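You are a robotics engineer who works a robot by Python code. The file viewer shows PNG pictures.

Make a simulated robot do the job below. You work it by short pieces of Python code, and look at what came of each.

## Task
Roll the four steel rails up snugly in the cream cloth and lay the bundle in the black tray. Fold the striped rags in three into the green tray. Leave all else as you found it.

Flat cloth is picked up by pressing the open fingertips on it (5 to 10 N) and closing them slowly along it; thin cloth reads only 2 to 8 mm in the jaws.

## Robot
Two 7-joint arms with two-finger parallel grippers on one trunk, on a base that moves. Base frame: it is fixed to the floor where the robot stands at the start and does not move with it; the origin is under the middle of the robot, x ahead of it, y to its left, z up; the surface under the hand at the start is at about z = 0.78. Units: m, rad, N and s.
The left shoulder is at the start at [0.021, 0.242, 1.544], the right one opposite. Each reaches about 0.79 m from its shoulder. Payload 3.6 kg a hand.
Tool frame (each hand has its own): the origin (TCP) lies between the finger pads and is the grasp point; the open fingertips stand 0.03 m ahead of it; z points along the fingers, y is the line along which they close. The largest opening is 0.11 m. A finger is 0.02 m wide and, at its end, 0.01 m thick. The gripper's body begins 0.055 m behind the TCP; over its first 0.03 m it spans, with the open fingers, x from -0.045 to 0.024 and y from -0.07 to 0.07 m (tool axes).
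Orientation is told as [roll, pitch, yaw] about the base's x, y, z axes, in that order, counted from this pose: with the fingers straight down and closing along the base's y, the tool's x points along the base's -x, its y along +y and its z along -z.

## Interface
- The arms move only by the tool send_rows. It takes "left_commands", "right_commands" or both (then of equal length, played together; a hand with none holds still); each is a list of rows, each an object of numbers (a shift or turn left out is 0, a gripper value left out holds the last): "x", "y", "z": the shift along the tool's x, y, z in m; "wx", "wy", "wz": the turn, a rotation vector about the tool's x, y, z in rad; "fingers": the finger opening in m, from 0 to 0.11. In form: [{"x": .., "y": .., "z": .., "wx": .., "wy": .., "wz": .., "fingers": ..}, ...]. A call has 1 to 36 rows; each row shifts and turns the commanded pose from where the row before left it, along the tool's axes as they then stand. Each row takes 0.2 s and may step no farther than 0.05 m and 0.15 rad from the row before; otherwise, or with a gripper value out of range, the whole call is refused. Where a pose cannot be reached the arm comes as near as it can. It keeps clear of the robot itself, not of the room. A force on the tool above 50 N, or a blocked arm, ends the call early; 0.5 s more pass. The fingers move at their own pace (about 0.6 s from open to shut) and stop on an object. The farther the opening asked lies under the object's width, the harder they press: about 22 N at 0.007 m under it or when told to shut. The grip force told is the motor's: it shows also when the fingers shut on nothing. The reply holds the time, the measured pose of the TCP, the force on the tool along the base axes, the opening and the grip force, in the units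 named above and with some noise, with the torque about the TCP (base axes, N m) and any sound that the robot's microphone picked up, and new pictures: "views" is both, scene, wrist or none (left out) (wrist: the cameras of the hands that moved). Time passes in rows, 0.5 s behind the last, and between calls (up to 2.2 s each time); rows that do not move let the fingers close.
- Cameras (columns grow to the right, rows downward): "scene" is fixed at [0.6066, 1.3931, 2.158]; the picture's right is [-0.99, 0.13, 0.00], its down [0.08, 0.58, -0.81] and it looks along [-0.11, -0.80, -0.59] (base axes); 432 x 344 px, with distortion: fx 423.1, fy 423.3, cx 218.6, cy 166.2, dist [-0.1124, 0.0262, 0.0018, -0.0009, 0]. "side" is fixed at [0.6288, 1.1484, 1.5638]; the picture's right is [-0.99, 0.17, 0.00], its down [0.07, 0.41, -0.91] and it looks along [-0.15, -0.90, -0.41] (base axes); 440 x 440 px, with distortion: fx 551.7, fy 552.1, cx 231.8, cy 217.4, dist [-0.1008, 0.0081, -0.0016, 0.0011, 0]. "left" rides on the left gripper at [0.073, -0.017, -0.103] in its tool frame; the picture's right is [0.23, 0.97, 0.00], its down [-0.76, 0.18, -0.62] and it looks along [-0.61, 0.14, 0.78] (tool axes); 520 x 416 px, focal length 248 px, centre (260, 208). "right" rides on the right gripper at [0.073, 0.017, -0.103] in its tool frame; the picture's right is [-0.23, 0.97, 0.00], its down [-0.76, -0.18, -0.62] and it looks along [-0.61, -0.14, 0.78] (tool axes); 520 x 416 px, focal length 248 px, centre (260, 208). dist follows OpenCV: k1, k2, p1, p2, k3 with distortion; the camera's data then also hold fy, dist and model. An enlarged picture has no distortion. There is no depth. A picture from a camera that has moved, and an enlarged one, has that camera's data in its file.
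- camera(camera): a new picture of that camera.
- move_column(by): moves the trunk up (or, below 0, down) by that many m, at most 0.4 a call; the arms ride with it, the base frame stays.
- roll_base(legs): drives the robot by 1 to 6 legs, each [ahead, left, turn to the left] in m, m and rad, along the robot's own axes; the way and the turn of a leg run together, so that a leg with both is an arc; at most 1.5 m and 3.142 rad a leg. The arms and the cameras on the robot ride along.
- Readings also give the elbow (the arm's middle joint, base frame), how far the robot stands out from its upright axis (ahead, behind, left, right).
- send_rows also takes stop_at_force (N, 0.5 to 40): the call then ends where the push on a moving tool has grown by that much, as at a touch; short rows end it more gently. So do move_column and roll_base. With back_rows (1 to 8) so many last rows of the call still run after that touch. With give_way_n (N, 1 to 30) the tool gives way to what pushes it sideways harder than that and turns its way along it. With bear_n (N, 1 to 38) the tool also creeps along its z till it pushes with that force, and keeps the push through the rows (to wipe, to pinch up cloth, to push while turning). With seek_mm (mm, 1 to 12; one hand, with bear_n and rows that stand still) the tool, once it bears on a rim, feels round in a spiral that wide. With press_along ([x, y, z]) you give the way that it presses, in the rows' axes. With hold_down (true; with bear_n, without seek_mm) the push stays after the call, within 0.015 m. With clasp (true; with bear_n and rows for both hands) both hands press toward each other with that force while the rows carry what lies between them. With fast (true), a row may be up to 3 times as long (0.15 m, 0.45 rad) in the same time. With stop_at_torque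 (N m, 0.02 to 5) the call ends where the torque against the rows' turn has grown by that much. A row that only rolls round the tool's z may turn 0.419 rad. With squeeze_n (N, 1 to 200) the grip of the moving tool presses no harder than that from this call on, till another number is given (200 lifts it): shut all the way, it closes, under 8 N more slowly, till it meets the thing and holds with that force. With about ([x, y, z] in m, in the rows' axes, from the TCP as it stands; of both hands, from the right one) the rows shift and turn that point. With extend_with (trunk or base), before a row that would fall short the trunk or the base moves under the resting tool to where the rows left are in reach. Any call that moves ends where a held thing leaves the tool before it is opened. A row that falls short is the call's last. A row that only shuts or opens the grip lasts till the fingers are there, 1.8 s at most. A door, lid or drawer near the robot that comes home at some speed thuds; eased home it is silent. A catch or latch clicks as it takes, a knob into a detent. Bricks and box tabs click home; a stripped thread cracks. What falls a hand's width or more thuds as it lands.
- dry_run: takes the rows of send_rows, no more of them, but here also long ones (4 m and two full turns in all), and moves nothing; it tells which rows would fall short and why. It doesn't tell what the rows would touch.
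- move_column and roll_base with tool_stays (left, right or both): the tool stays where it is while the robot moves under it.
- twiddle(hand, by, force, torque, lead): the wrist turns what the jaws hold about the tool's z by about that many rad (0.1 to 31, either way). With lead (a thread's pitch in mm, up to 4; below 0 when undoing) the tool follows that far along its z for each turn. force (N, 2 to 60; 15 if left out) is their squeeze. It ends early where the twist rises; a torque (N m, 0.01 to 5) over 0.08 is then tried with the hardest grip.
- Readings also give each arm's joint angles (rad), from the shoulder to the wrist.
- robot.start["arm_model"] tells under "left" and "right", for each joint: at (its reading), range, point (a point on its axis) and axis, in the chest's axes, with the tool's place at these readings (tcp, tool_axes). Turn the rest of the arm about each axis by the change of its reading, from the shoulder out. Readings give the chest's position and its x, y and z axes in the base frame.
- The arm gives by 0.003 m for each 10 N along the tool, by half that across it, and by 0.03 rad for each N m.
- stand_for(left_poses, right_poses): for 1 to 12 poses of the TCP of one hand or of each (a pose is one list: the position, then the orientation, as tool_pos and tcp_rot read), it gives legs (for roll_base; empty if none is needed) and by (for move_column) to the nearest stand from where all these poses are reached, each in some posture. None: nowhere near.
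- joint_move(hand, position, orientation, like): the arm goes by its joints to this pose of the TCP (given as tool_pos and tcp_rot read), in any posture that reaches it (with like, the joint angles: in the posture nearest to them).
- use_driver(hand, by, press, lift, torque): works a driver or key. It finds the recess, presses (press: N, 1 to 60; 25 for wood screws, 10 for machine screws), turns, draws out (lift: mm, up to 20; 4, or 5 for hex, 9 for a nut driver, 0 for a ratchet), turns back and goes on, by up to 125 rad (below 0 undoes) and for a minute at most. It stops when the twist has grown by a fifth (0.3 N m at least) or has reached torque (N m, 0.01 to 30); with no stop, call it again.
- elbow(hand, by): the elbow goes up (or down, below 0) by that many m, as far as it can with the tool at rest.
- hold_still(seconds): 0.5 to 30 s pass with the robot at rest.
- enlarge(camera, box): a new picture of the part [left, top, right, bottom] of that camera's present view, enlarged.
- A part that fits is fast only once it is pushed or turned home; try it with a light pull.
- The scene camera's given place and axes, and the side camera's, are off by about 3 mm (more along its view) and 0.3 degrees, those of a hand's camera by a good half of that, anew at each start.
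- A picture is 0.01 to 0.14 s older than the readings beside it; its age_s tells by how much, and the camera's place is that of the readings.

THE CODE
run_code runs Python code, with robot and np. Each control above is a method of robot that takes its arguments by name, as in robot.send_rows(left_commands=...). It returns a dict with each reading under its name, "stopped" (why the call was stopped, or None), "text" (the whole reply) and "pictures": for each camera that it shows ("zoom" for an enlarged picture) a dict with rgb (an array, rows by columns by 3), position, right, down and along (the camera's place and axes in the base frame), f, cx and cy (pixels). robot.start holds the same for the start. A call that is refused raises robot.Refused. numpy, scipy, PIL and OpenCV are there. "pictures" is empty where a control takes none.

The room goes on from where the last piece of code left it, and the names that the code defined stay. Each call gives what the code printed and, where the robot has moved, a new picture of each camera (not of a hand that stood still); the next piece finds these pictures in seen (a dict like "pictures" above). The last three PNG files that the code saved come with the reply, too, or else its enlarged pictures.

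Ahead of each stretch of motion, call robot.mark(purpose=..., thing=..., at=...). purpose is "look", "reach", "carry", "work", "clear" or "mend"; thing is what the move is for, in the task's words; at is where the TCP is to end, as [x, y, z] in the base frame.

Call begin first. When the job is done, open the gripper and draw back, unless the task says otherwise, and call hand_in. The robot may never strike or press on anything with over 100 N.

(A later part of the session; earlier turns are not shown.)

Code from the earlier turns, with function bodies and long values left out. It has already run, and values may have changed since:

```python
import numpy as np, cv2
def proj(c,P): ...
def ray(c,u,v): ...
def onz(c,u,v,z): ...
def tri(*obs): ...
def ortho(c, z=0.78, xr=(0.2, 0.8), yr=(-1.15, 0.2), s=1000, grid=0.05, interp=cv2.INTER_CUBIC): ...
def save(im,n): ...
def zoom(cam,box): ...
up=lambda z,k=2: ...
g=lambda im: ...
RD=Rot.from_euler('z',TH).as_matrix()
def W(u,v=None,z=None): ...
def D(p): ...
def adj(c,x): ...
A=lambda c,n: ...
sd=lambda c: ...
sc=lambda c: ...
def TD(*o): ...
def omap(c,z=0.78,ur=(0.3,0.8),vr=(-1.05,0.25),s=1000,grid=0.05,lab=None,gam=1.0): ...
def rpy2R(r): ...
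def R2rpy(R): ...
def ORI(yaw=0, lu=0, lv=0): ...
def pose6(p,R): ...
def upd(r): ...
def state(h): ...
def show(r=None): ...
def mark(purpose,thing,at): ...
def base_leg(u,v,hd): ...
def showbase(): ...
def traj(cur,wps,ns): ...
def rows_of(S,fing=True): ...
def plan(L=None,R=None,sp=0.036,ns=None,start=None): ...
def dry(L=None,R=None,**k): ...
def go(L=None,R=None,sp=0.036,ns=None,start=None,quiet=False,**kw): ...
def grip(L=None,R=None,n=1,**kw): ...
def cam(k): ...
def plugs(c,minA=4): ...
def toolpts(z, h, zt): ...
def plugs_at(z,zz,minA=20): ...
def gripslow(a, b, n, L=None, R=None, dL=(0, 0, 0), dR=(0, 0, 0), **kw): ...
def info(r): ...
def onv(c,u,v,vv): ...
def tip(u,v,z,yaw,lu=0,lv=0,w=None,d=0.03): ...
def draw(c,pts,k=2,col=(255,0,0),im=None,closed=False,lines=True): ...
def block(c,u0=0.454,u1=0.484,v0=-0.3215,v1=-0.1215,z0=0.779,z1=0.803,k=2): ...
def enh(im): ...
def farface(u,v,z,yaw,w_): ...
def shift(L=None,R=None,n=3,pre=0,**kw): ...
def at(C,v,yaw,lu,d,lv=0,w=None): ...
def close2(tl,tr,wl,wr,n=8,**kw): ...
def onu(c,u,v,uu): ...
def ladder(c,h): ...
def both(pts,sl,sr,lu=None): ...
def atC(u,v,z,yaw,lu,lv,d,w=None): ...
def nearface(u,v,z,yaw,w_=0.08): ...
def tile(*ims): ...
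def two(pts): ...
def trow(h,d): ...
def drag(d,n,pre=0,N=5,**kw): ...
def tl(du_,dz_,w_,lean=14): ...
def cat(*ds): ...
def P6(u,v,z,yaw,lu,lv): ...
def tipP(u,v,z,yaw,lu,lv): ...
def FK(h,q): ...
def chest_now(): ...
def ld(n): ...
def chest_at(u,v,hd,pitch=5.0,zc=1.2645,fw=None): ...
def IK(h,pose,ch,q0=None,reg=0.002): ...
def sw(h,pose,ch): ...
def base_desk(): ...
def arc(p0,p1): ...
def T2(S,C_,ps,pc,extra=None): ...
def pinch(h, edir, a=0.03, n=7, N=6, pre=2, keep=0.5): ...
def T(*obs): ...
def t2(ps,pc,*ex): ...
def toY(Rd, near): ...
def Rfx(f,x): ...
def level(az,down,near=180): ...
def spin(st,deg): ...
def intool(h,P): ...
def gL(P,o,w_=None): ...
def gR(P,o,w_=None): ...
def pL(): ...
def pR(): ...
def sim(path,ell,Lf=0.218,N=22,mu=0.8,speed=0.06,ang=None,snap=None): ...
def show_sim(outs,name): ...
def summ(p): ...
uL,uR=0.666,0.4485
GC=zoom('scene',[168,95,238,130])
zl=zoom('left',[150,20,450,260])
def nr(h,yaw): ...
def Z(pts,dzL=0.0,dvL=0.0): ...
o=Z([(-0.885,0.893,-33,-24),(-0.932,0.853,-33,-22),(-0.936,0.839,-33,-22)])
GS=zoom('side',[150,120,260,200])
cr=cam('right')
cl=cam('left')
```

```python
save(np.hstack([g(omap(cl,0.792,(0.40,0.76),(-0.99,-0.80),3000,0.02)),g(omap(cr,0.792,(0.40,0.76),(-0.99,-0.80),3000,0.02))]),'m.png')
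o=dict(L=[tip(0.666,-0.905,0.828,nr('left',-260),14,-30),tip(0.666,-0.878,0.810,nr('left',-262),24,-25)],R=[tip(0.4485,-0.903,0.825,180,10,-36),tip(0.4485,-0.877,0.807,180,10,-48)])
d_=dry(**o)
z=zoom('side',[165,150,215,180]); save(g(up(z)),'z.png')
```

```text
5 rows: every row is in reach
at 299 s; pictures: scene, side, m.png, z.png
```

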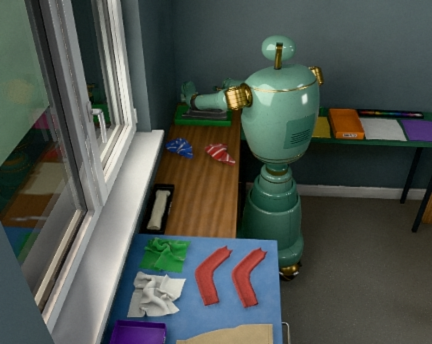

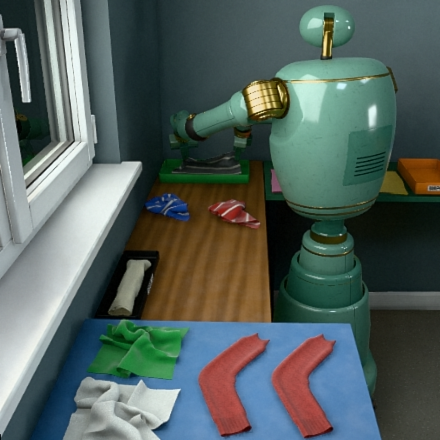

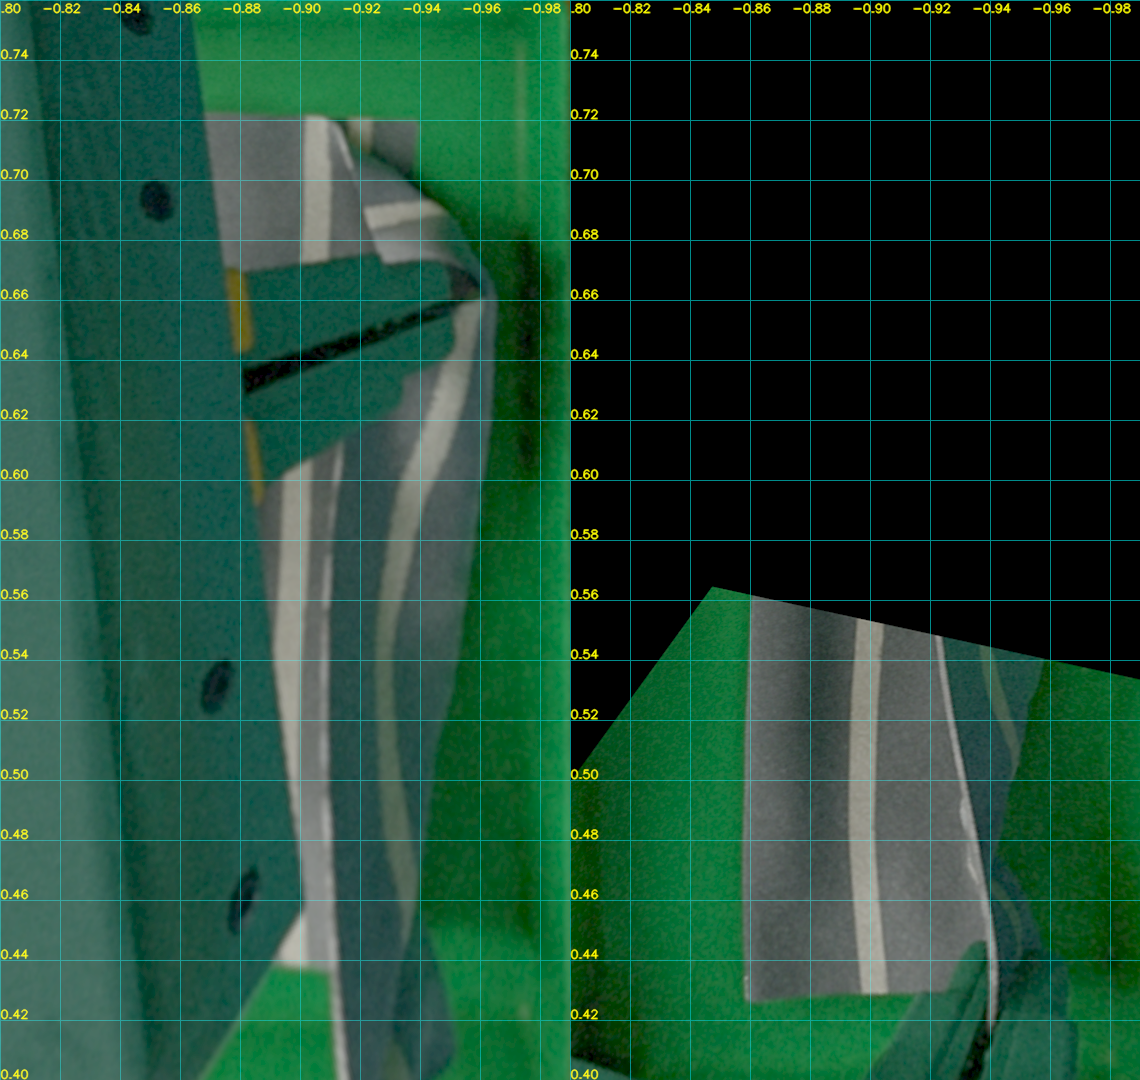

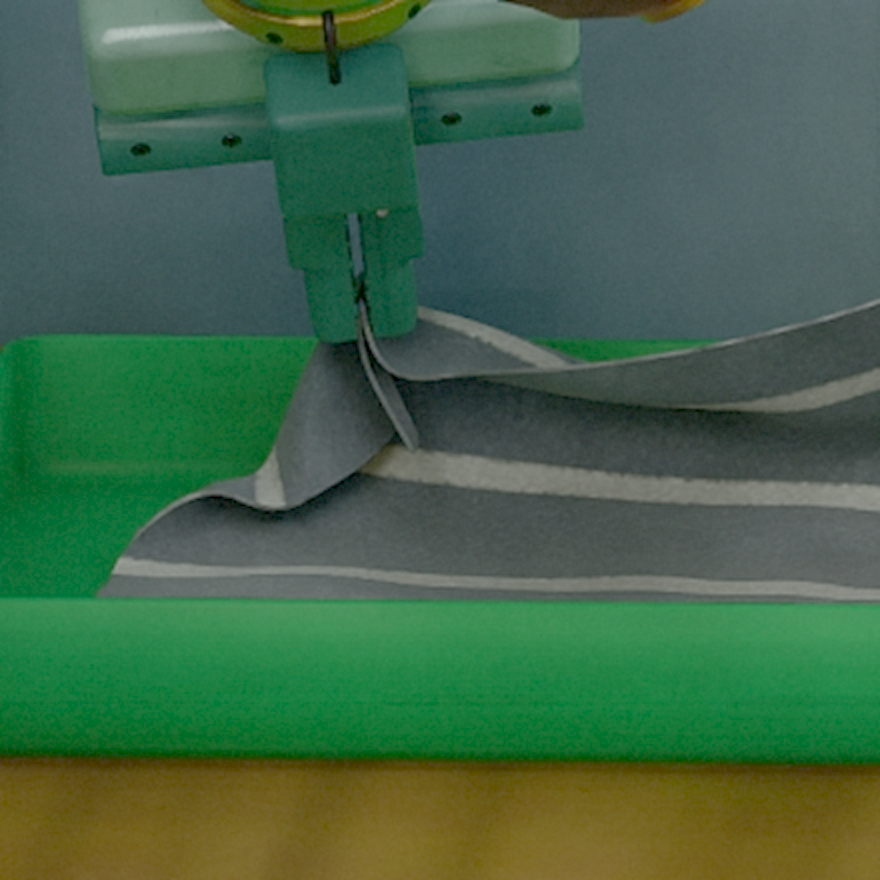

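```python
o=dict(L=[tip(0.667,-0.915,0.834,nr('left',-260),20,-30),tip(0.667,-0.890,0.824,nr('left',-264),36,-22)],R=[tip(0.4485,-0.912,0.828,180,10,-36),tip(0.4485,-0.888,0.814,180,10,-48)])
d_=dry(**o)
mark('work','grey striped rag',(0.56,-0.87,0.83))
r=go(**o,ns=[3,3])
GS=zoom('side',[155,135,255,195]); cr=cam('right'); cl=cam('left')
save(g(up(GS)),'z.png'); save(g(up(cr)),'r.png'); save(g(up(cl)),'l.png')
```

```text
7 rows: every row is in reach
['left hand out of reach, approached as far as the arm can: row 6 (row 6: the arm would meet the other arm; short by 0.005 m and 0.07 rad)', "left joints allow a turn about the tool's z of: [0.698, -4.014]", "right joints allow a turn about the tool's z of: [2.443, -1.222]"]
left p [ 0.6514 -0.8829  0.849 ] o [ 97.   33.  -23.9] w 0.0023 gf 21.8 F [ 0.6 -0.2  0.1] elb [ 0.57 -0.52  1.06] q [ 1.13  0.36 -1.3   1.13  0.77 -1.3  -2.41]
right p [ 0.4451 -0.8654  0.834 ] o [179.9  10.  -47.9] w 0.002 gf 22.3 F [-0.3  0.3  0.3] elb [ 0.15 -0.79  1.02] q [ 1.01 -0.12 -1.5   1.13  0.67 -1.93 -2.07]
at 301 s; pictures: scene, right, left, side, z.png, r.png, l.png
```

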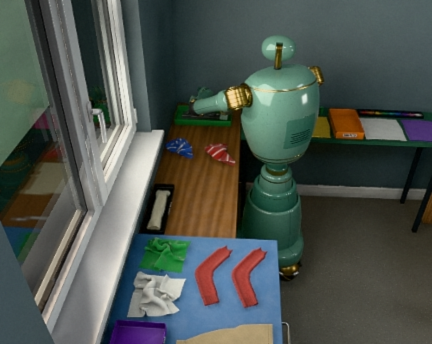

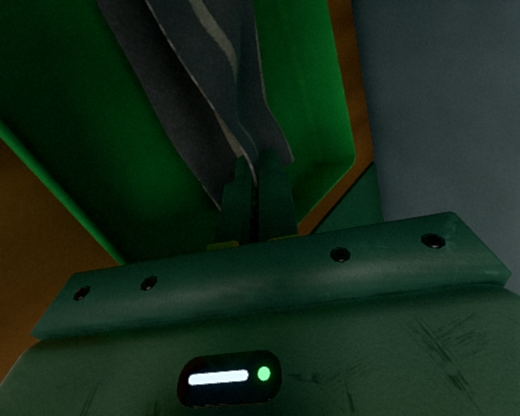

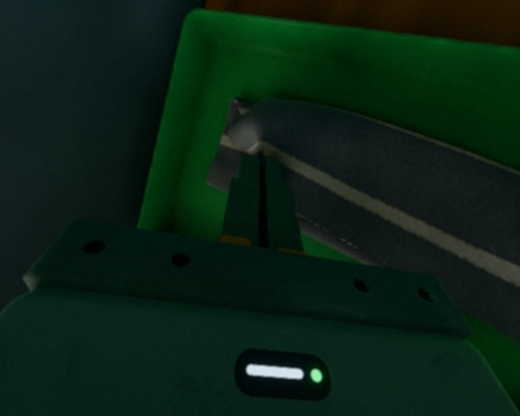

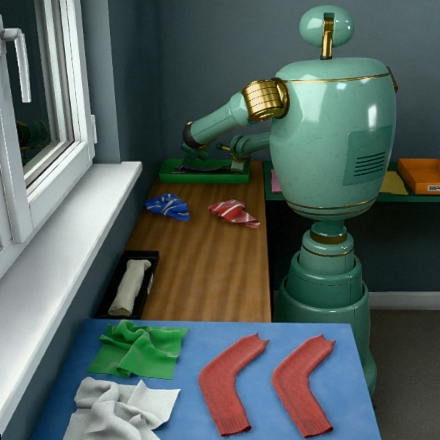

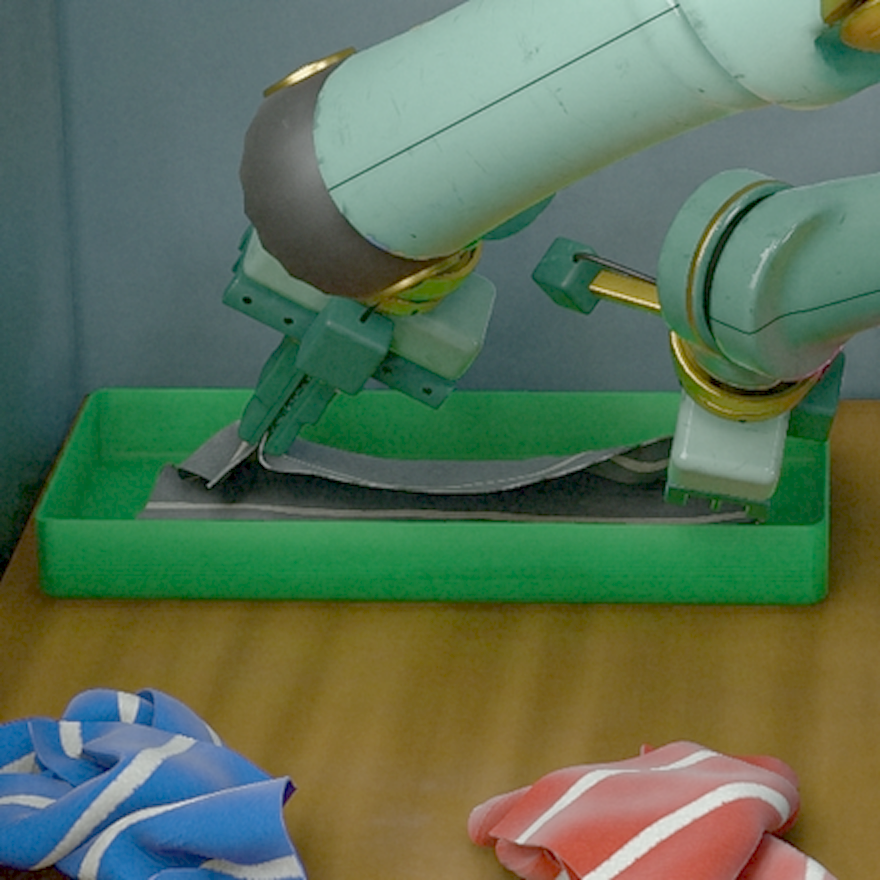

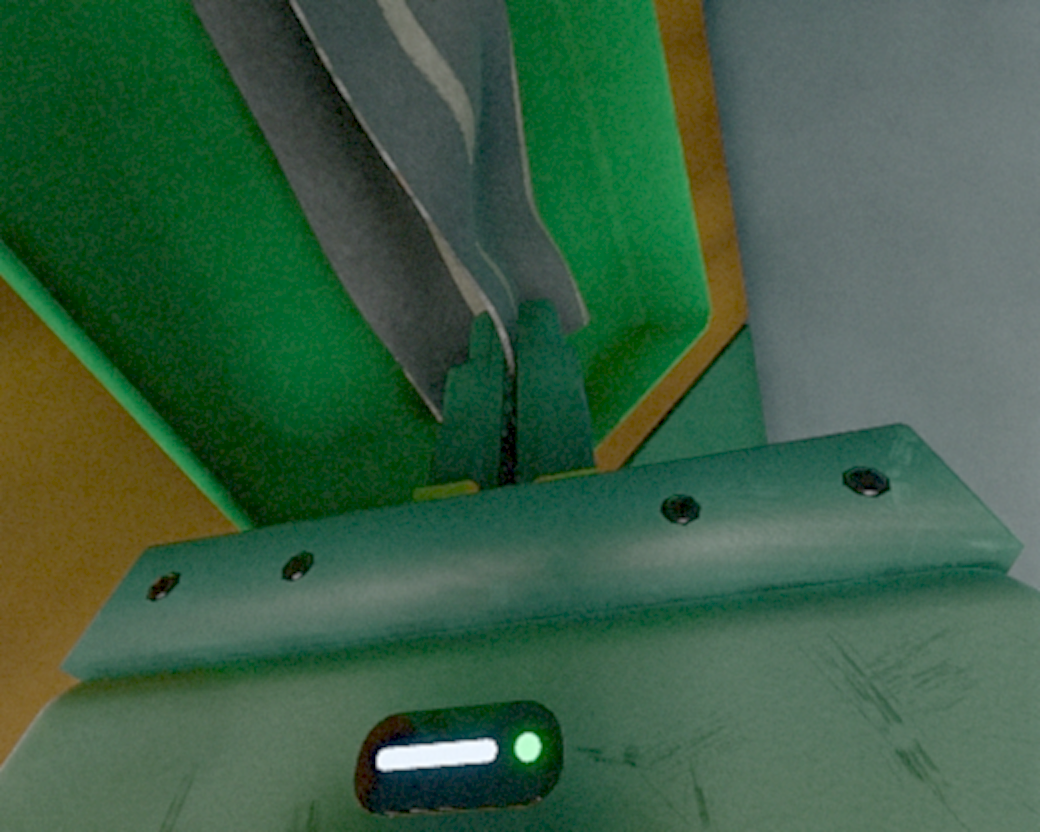

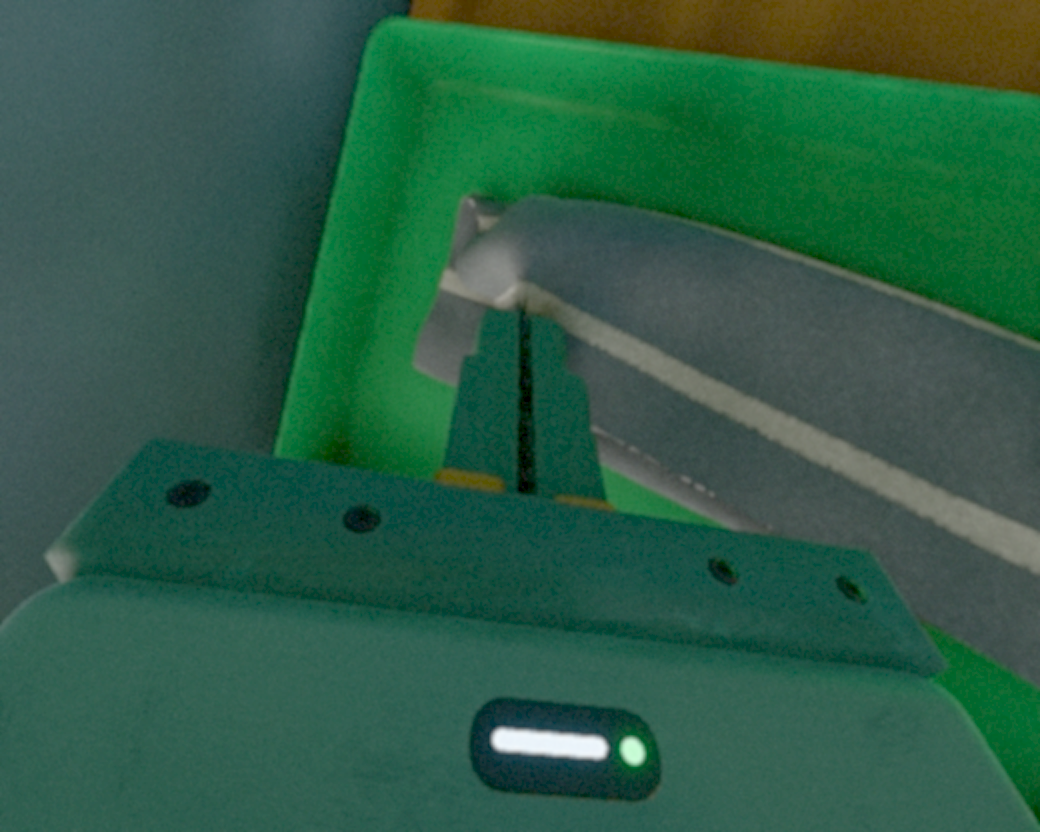

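```python
o=dict(L=[tip(0.668,-0.885,0.809,nr('left',-263),26,-22),tip(0.670,-0.882,0.797,nr('left',-264),8,-20)],R=[tip(0.446,-0.885,0.807,180,10,-48),tip(0.445,-0.883,0.802,180,10,-48)])
d_=dry(**o)
r=go(**o,ns=[2,3])
zl=zoom('left',[150,50,400,250]); save(g(up(zl)),'l.png')
GC=zoom('scene',[168,95,238,130]); save(g(up(GC)),'c.png')
```

```text
5 rows: every row is in reach
["left joints allow a turn about the tool's z of: [0.175, -6.283]", "right joints allow a turn about the tool's z of: [2.443, -1.222]"]
left p [ 0.6656 -0.8723  0.8247] o [ 96.2   8.  -19.9] w 0.0023 gf 21.8 F [ 0.   0.3 -0.1] elb [ 0.57 -0.53  1.07] q [ 1.16  0.33 -1.14  0.83  1.29 -1.21 -2.85]
right p [ 0.4412 -0.8608  0.8215] o [179.8   9.9 -47.8] w 0.002 gf 22.5 F [-0.2  0.2  0.5] elb [ 0.14 -0.78  1.01] q [ 0.99 -0.12 -1.51  1.12  0.65 -1.91 -2.06]
at 302 s; pictures: scene, right, left, side, l.png, c.png
```

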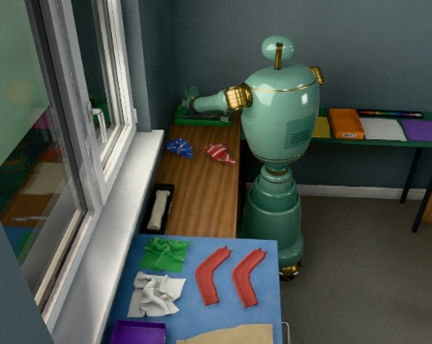

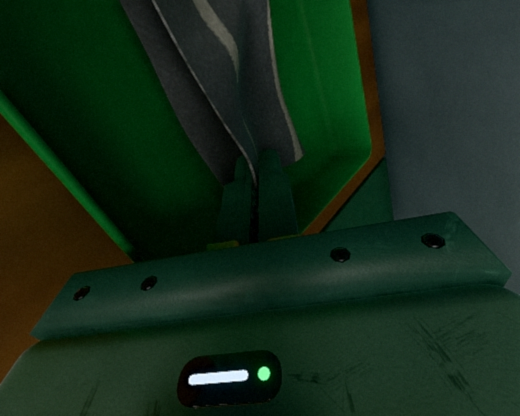

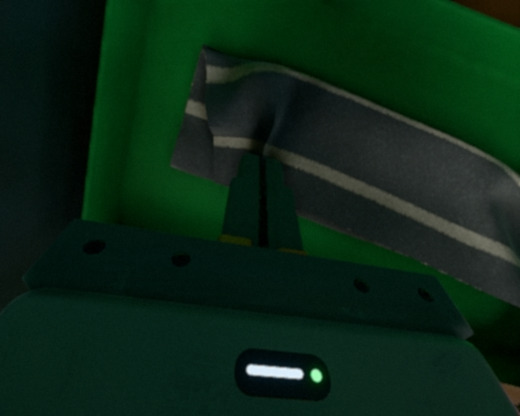

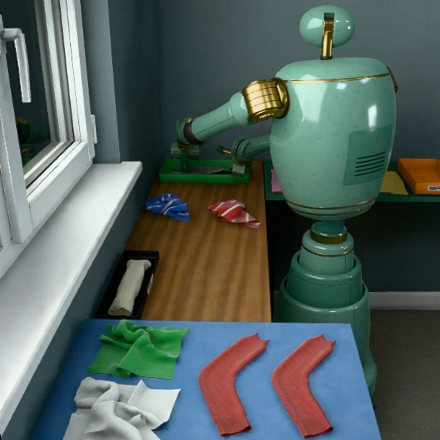

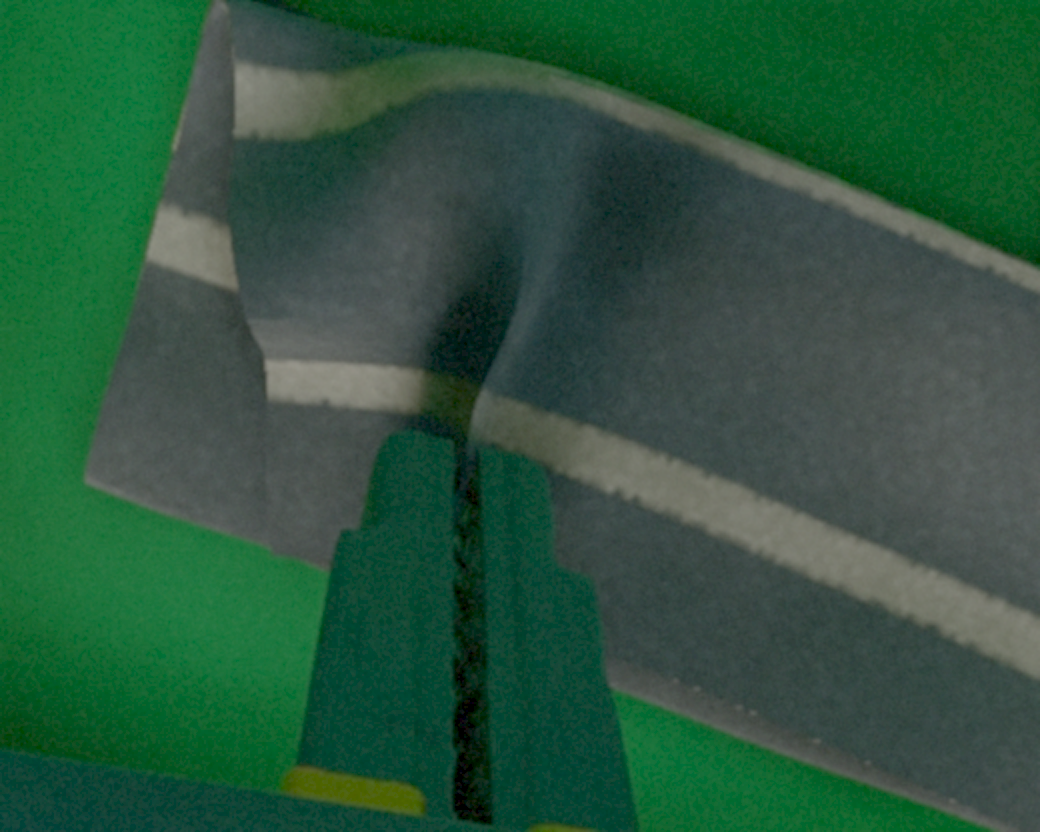

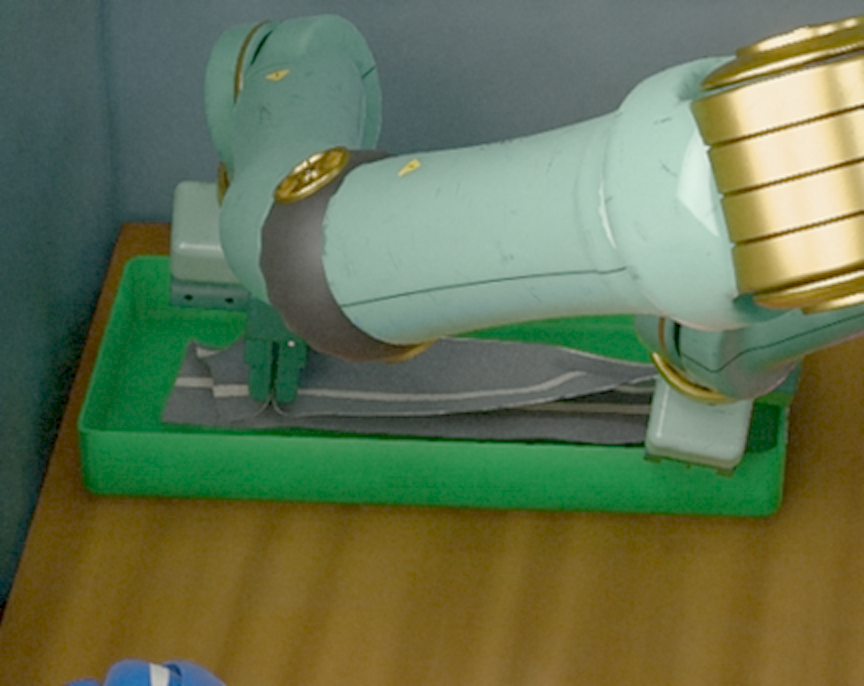

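```python
r=go(L=[tip(0.670,-0.882,0.7915,nr('left',-264),0,-20)],ns=[2],quiet=True); print(r['stopped'],r['left_wrist_force'])
def unpinch(edir=0,a=0.028,n=3,N=3,pre=2):
    e=np.array([np.cos(np.radians(edir)),np.sin(np.radians(edir)),0])
    rows=[{} for _ in range(pre)]+[dict(trow('left',e*(a-0.002)/2/n),fingers=float(0.002+(a-0.002)*(i+1)/n)) for i in range(n)]
    r=robot.send_rows(left_commands=rows,bear_n=N); upd(r); print(r['stopped']); show(r); return r
r=unpinch(6)
zl=zoom('left',[150,40,400,240]); save(g(up(zl)),'l.png')
```

```text
["left joints allow a turn about the tool's z of: [0.0, -5.934]"]
None [0.2, 0.0, 0.4]
None
left p [ 0.6703 -0.8705  0.8196] o [ 96.1   1.1 -19.8] w 0.0104 gf 0.1 F [0.4 0.2 0.2] elb [ 0.57 -0.55  1.08] q [ 1.22  0.3  -1.25  0.66  1.56 -1.15 -3.02]
right p [ 0.4415 -0.8611  0.8211] o [179.8   9.9 -47.8] w 0.002 gf 22.0 F [-0.3  0.3  0.5] elb [ 0.15 -0.78  1.02] q [ 0.99 -0.12 -1.52  1.11  0.65 -1.9  -2.06]
at 305 s; pictures: scene, left, side, l.png
```

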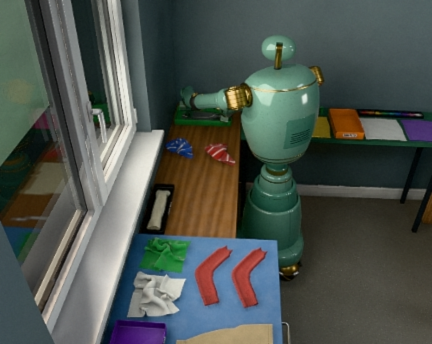

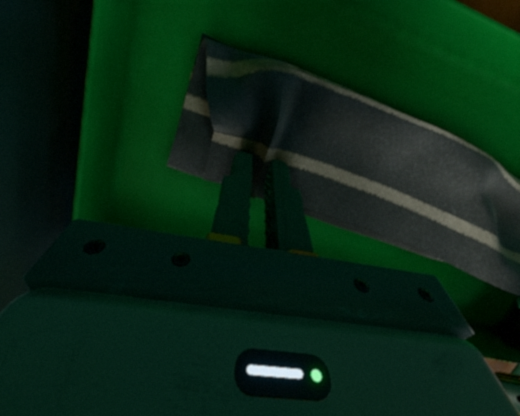

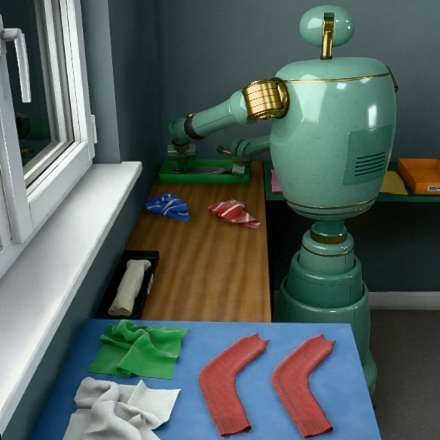

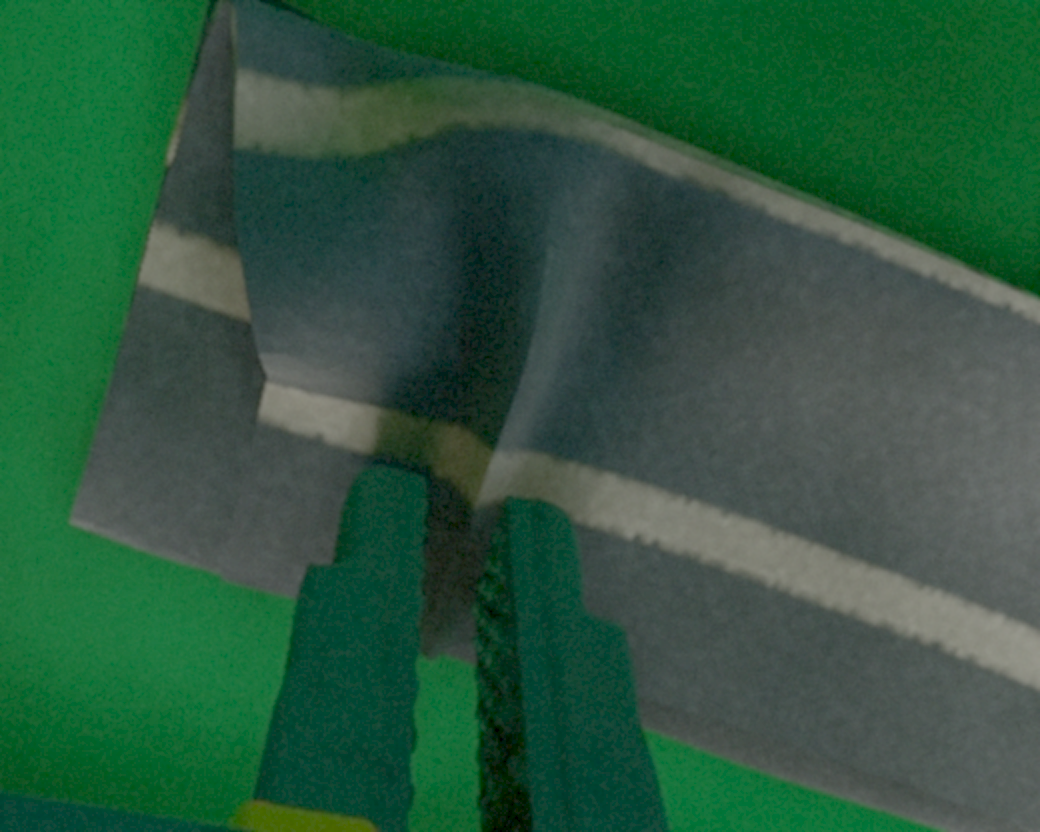

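```python
print(r['text'][:700])
s_=state('left'); tp=s_[:3]+0.03*(RD.T@ORI(*s_[3:6]))[:,2]; print(tp)
o=[tip(tp[0],tp[1],0.7900,105,0,-23,0.0104)]
d_=dry(L=o+[tip(tp[0]+0.012,tp[1],0.787,105,0,-23,0.03)])
```

```text
t: 304.5
left_tool_pos: [0.4816, -0.9875, 0.8196]
left_tcp_rot: [0.018, 0.346, 1.475]
left_wrist_force: [0.4, 0.1, 0.2]
left_ft_torque: [0.01, 0.02, -0.02]
left_gripper_width: 0.0104
left_gripper_force: 0.1
left_joint angles: [1.222, 0.305, -1.246, 0.663, 1.555, -1.152, -3.018]
left_elbow: [0.448, -0.649, 1.082]
left hand out of reach, approached as far as the arm can: row 3 (row 3: joint 7 at its end (1 is at the shoulder); short by 0.003 m and 0.0 rad)
right_tool_pos: [0.2593, -0.9323, 0.8211]
right_tcp_rot: [0.834, 0.175, 2.937]
right_wrist_force: [-0.2, 0.3, 0.5]
right_ft_torque: [0.09, -0.03, 0.08]
right_gripper_width: 0.002
right_gripper_force: 22.0
right_joint angles: [0.991, -0.122, 
[ 0.6709 -0.8807  0.7914]
3 rows: every row is in reach
at 305 s; pictures: scene, side
```

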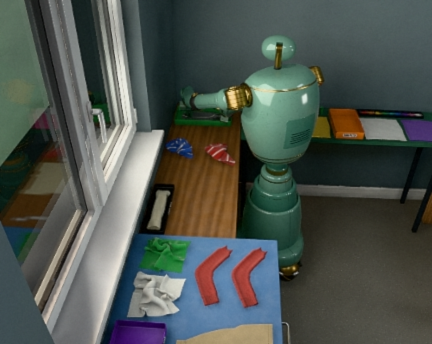

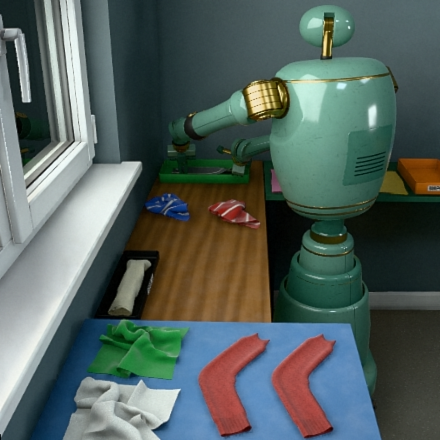

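```python
def leanf(yaw,lean,near=None):
    a=np.radians(180+yaw); l=np.radians(lean); xh=np.array([np.cos(a),np.sin(a),0])
    return toY(Rfx(np.sin(l)*xh+np.array([0,0,-np.cos(l)]),xh+np.array([0,0,np.tan(l)])),yaw if near is None else near)
oL=leanf(102,23); print(oL)
r=go(L=[tip(tp[0],tp[1]-0.001,0.7897,*oL,0.0104)],ns=[2],quiet=True); print(r['stopped'],r['left_wrist_force'])
e=np.array([np.cos(np.radians(12)),np.sin(np.radians(12)),0])
rows=[{},{}]+[dict(trow('left',e*0.0037),fingers=0.0104+0.0074*(i+1)) for i in range(3)]
r=robot.send_rows(left_commands=rows,bear_n=3); upd(r); print(r['stopped'],[k for k in r if 'reach' in k]); show(r)
zl=zoom('left',[130,30,400,246]); save(g(up(zl)),'l.png')
```

```text
(103.00243886393531, 5.043473436745846, -22.469570823256795)
["left joints allow a turn about the tool's z of: [0.175, -5.934]"]
None [0.5, 0.0, 0.5]
None []
left p [ 0.6797 -0.8694  0.8167] o [-257.     4.8  -22.7] w 0.0319 gf 0.0 F [-0.2 -0.1  1.5] elb [ 0.58 -0.53  1.08] q [ 1.2   0.35 -1.26  0.74  1.46 -1.06 -2.88]
right p [ 0.4413 -0.8609  0.8212] o [179.8   9.9 -47.8] w 0.002 gf 22.3 F [-0.1  0.3  0.4] elb [ 0.15 -0.78  1.02] q [ 0.99 -0.12 -1.52  1.11  0.65 -1.9  -2.06]
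at 307 s; pictures: scene, left, side, l.png
```

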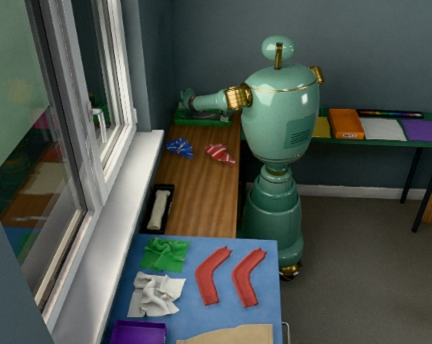

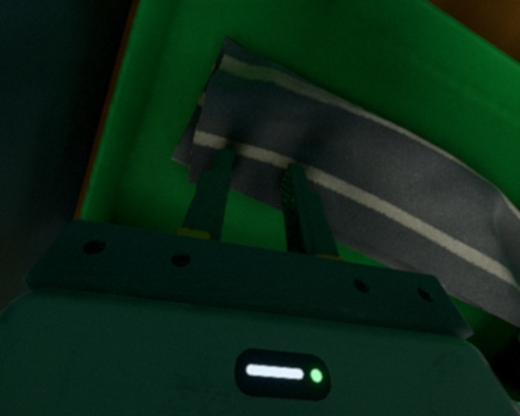

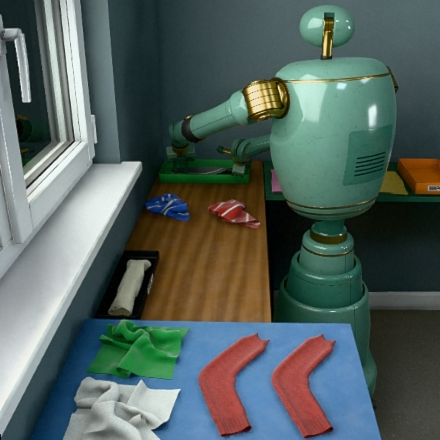

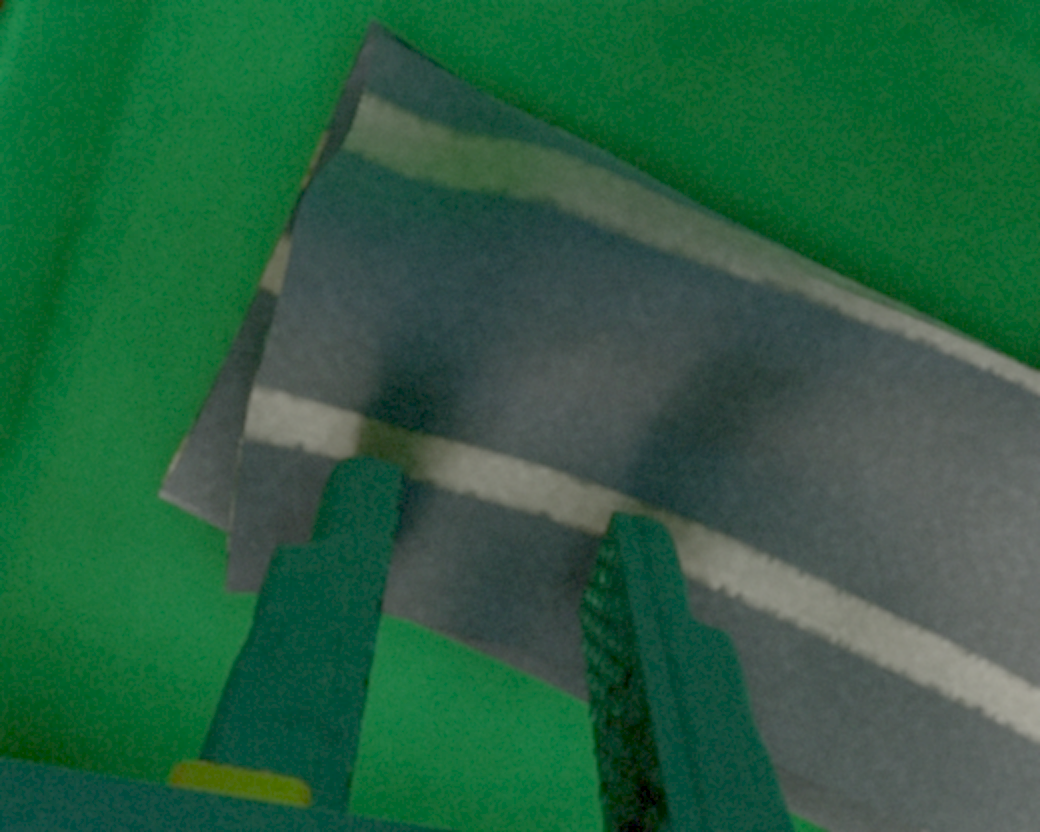

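```python
mark('clear','grey striped rag',(0.44,-0.81,0.89))
r=go(R=[tip(0.445,-0.886,0.806,180,10,-48,0.016)],ns=[1],quiet=True); print(r['stopped'],r['right_gripper_width'])
s_=state('left')
L=[tuple(s_[:6])+(None,),(s_[0]-0.004,s_[1]+0.012,0.86,s_[3],5,-22,None),(0.64,-0.83,0.91,s_[3],4,-18,0.046)]
R=[tip(0.442,-0.856,0.828,180,10,-48,0.016),tip(0.438,-0.835,0.855,180,14,-44,0.016),tip(0.43,-0.82,0.885,180,22,-36,0.032)]
r=go(L=L,R=R,ns=[2,2,2])
GC=zoom('scene',[168,95,238,130]); cl=cam('left'); cr=cam('right')
save(g(up(GC)),'c.png'); save(g(up(cl)),'l.png'); save(g(up(cr)),'r.png')
```

```text
["right joints allow a turn about the tool's z of: [2.443, -1.222]"]
None 0.0159
["left joints allow a turn about the tool's z of: [0.524, -5.411]", "right joints allow a turn about the tool's z of: [1.745, -1.571]"]
left p [ 0.6403 -0.8298  0.9086] o [-257.2    4.4  -17.8] w 0.0458 gf 0.1 F [0.6 0.2 0.1] elb [ 0.63 -0.48  1.11] q [ 1.29  0.59 -1.3   1.32  1.55 -1.45 -2.4 ]
right p [ 0.4214 -0.803   0.9077] o [180.1  22.2 -36.1] w 0.0322 gf 0.0 F [-0.1 -0.2  0.9] elb [ 0.1  -0.8   0.99] q [ 0.89  0.02 -1.29  1.7   0.8  -2.2  -1.96]
at 310 s; pictures: scene, right, left, side, c.png, l.png, r.png
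```

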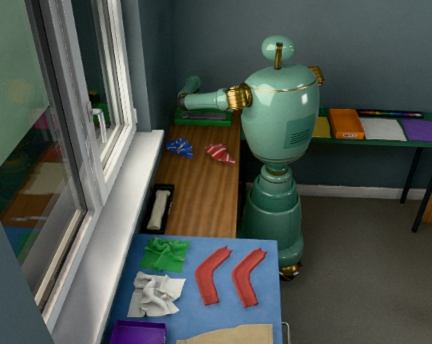

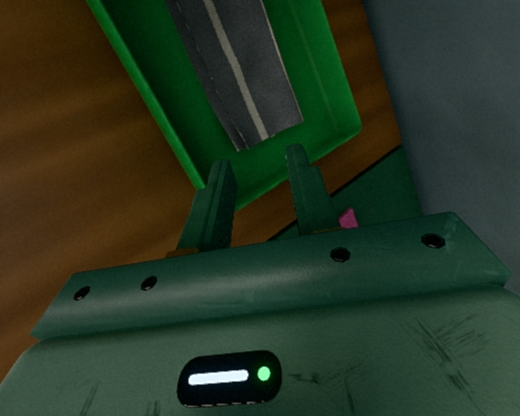

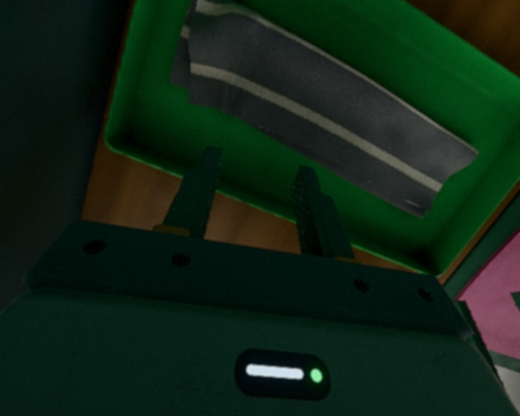

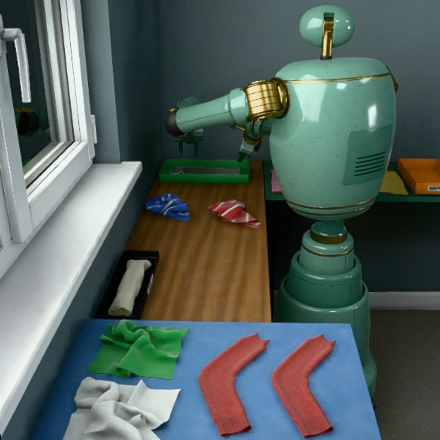

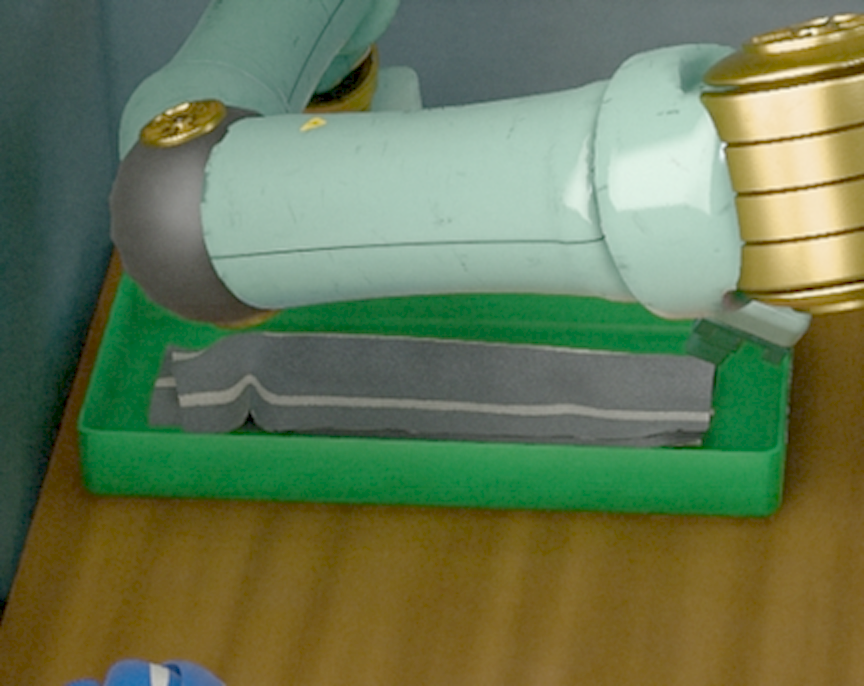

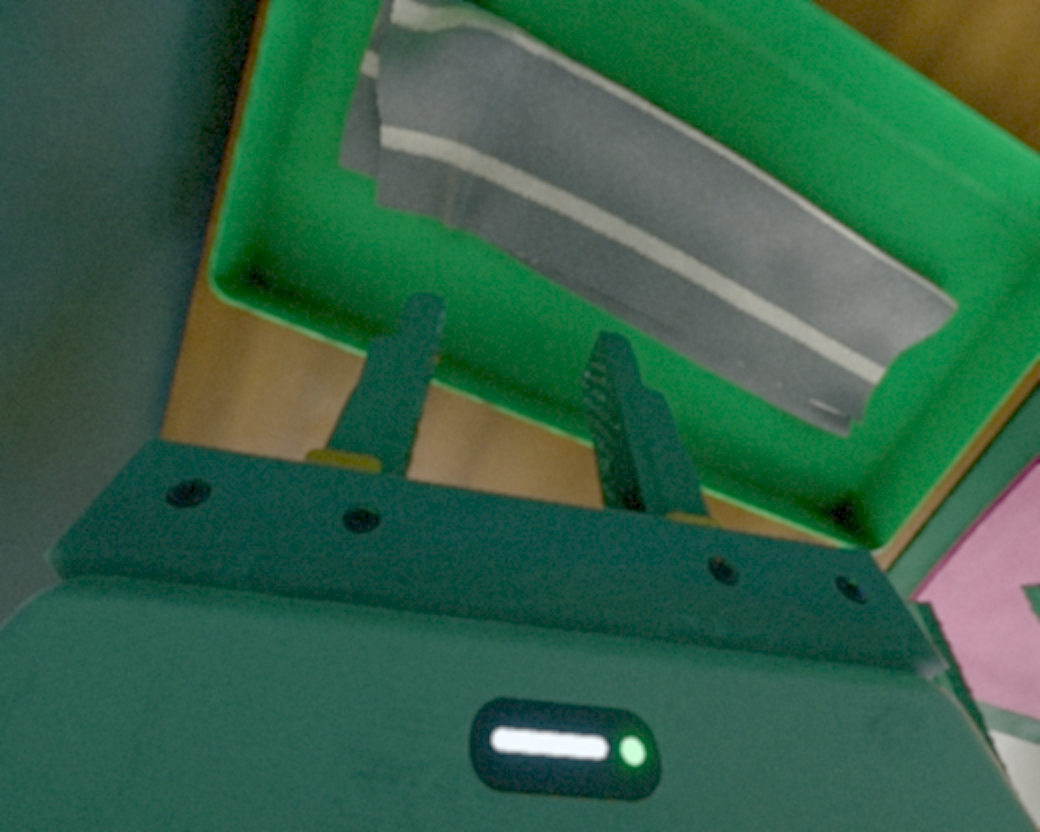

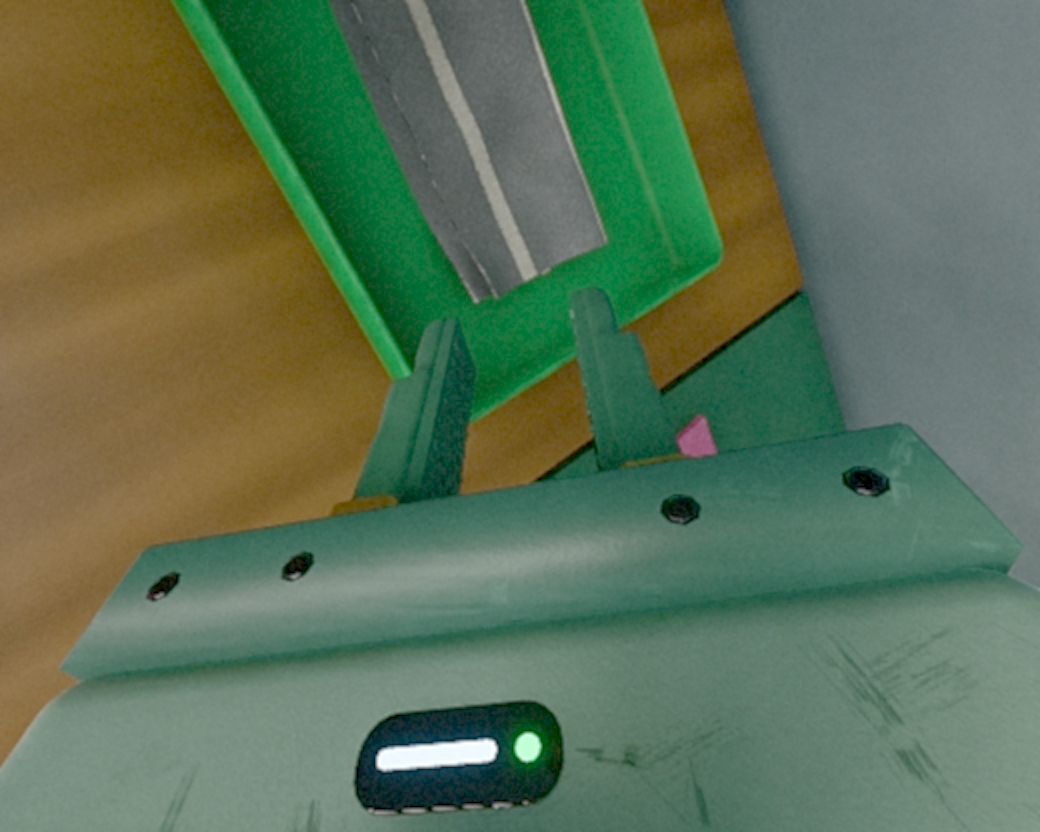

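```python
GS=zoom('side',[160,150,250,185]); save(g(up(GS)),'z.png')
save(np.hstack([g(omap(c_,0.792,(0.40,0.76),(-0.99,-0.80),3000,0.02)) for c_ in (cl,cr,sc(GC))]),'m.png')
print('F2 right end',T((cl,957/2,307/2),(cr,606/2,240/2)),'F1 right end',T((cl,848/2,436/2),(cr,476/2,303/2)),'s1',T((cl,880/2,375/2),(cr,530/2,278/2)))
```

```text
F2 right end [ 0.4381 -0.9275  0.7989] F1 right end [ 0.4399 -0.8491  0.7915] s1 [ 0.4382 -0.8854  0.7837]
at 310 s; pictures: z.png, m.png
```

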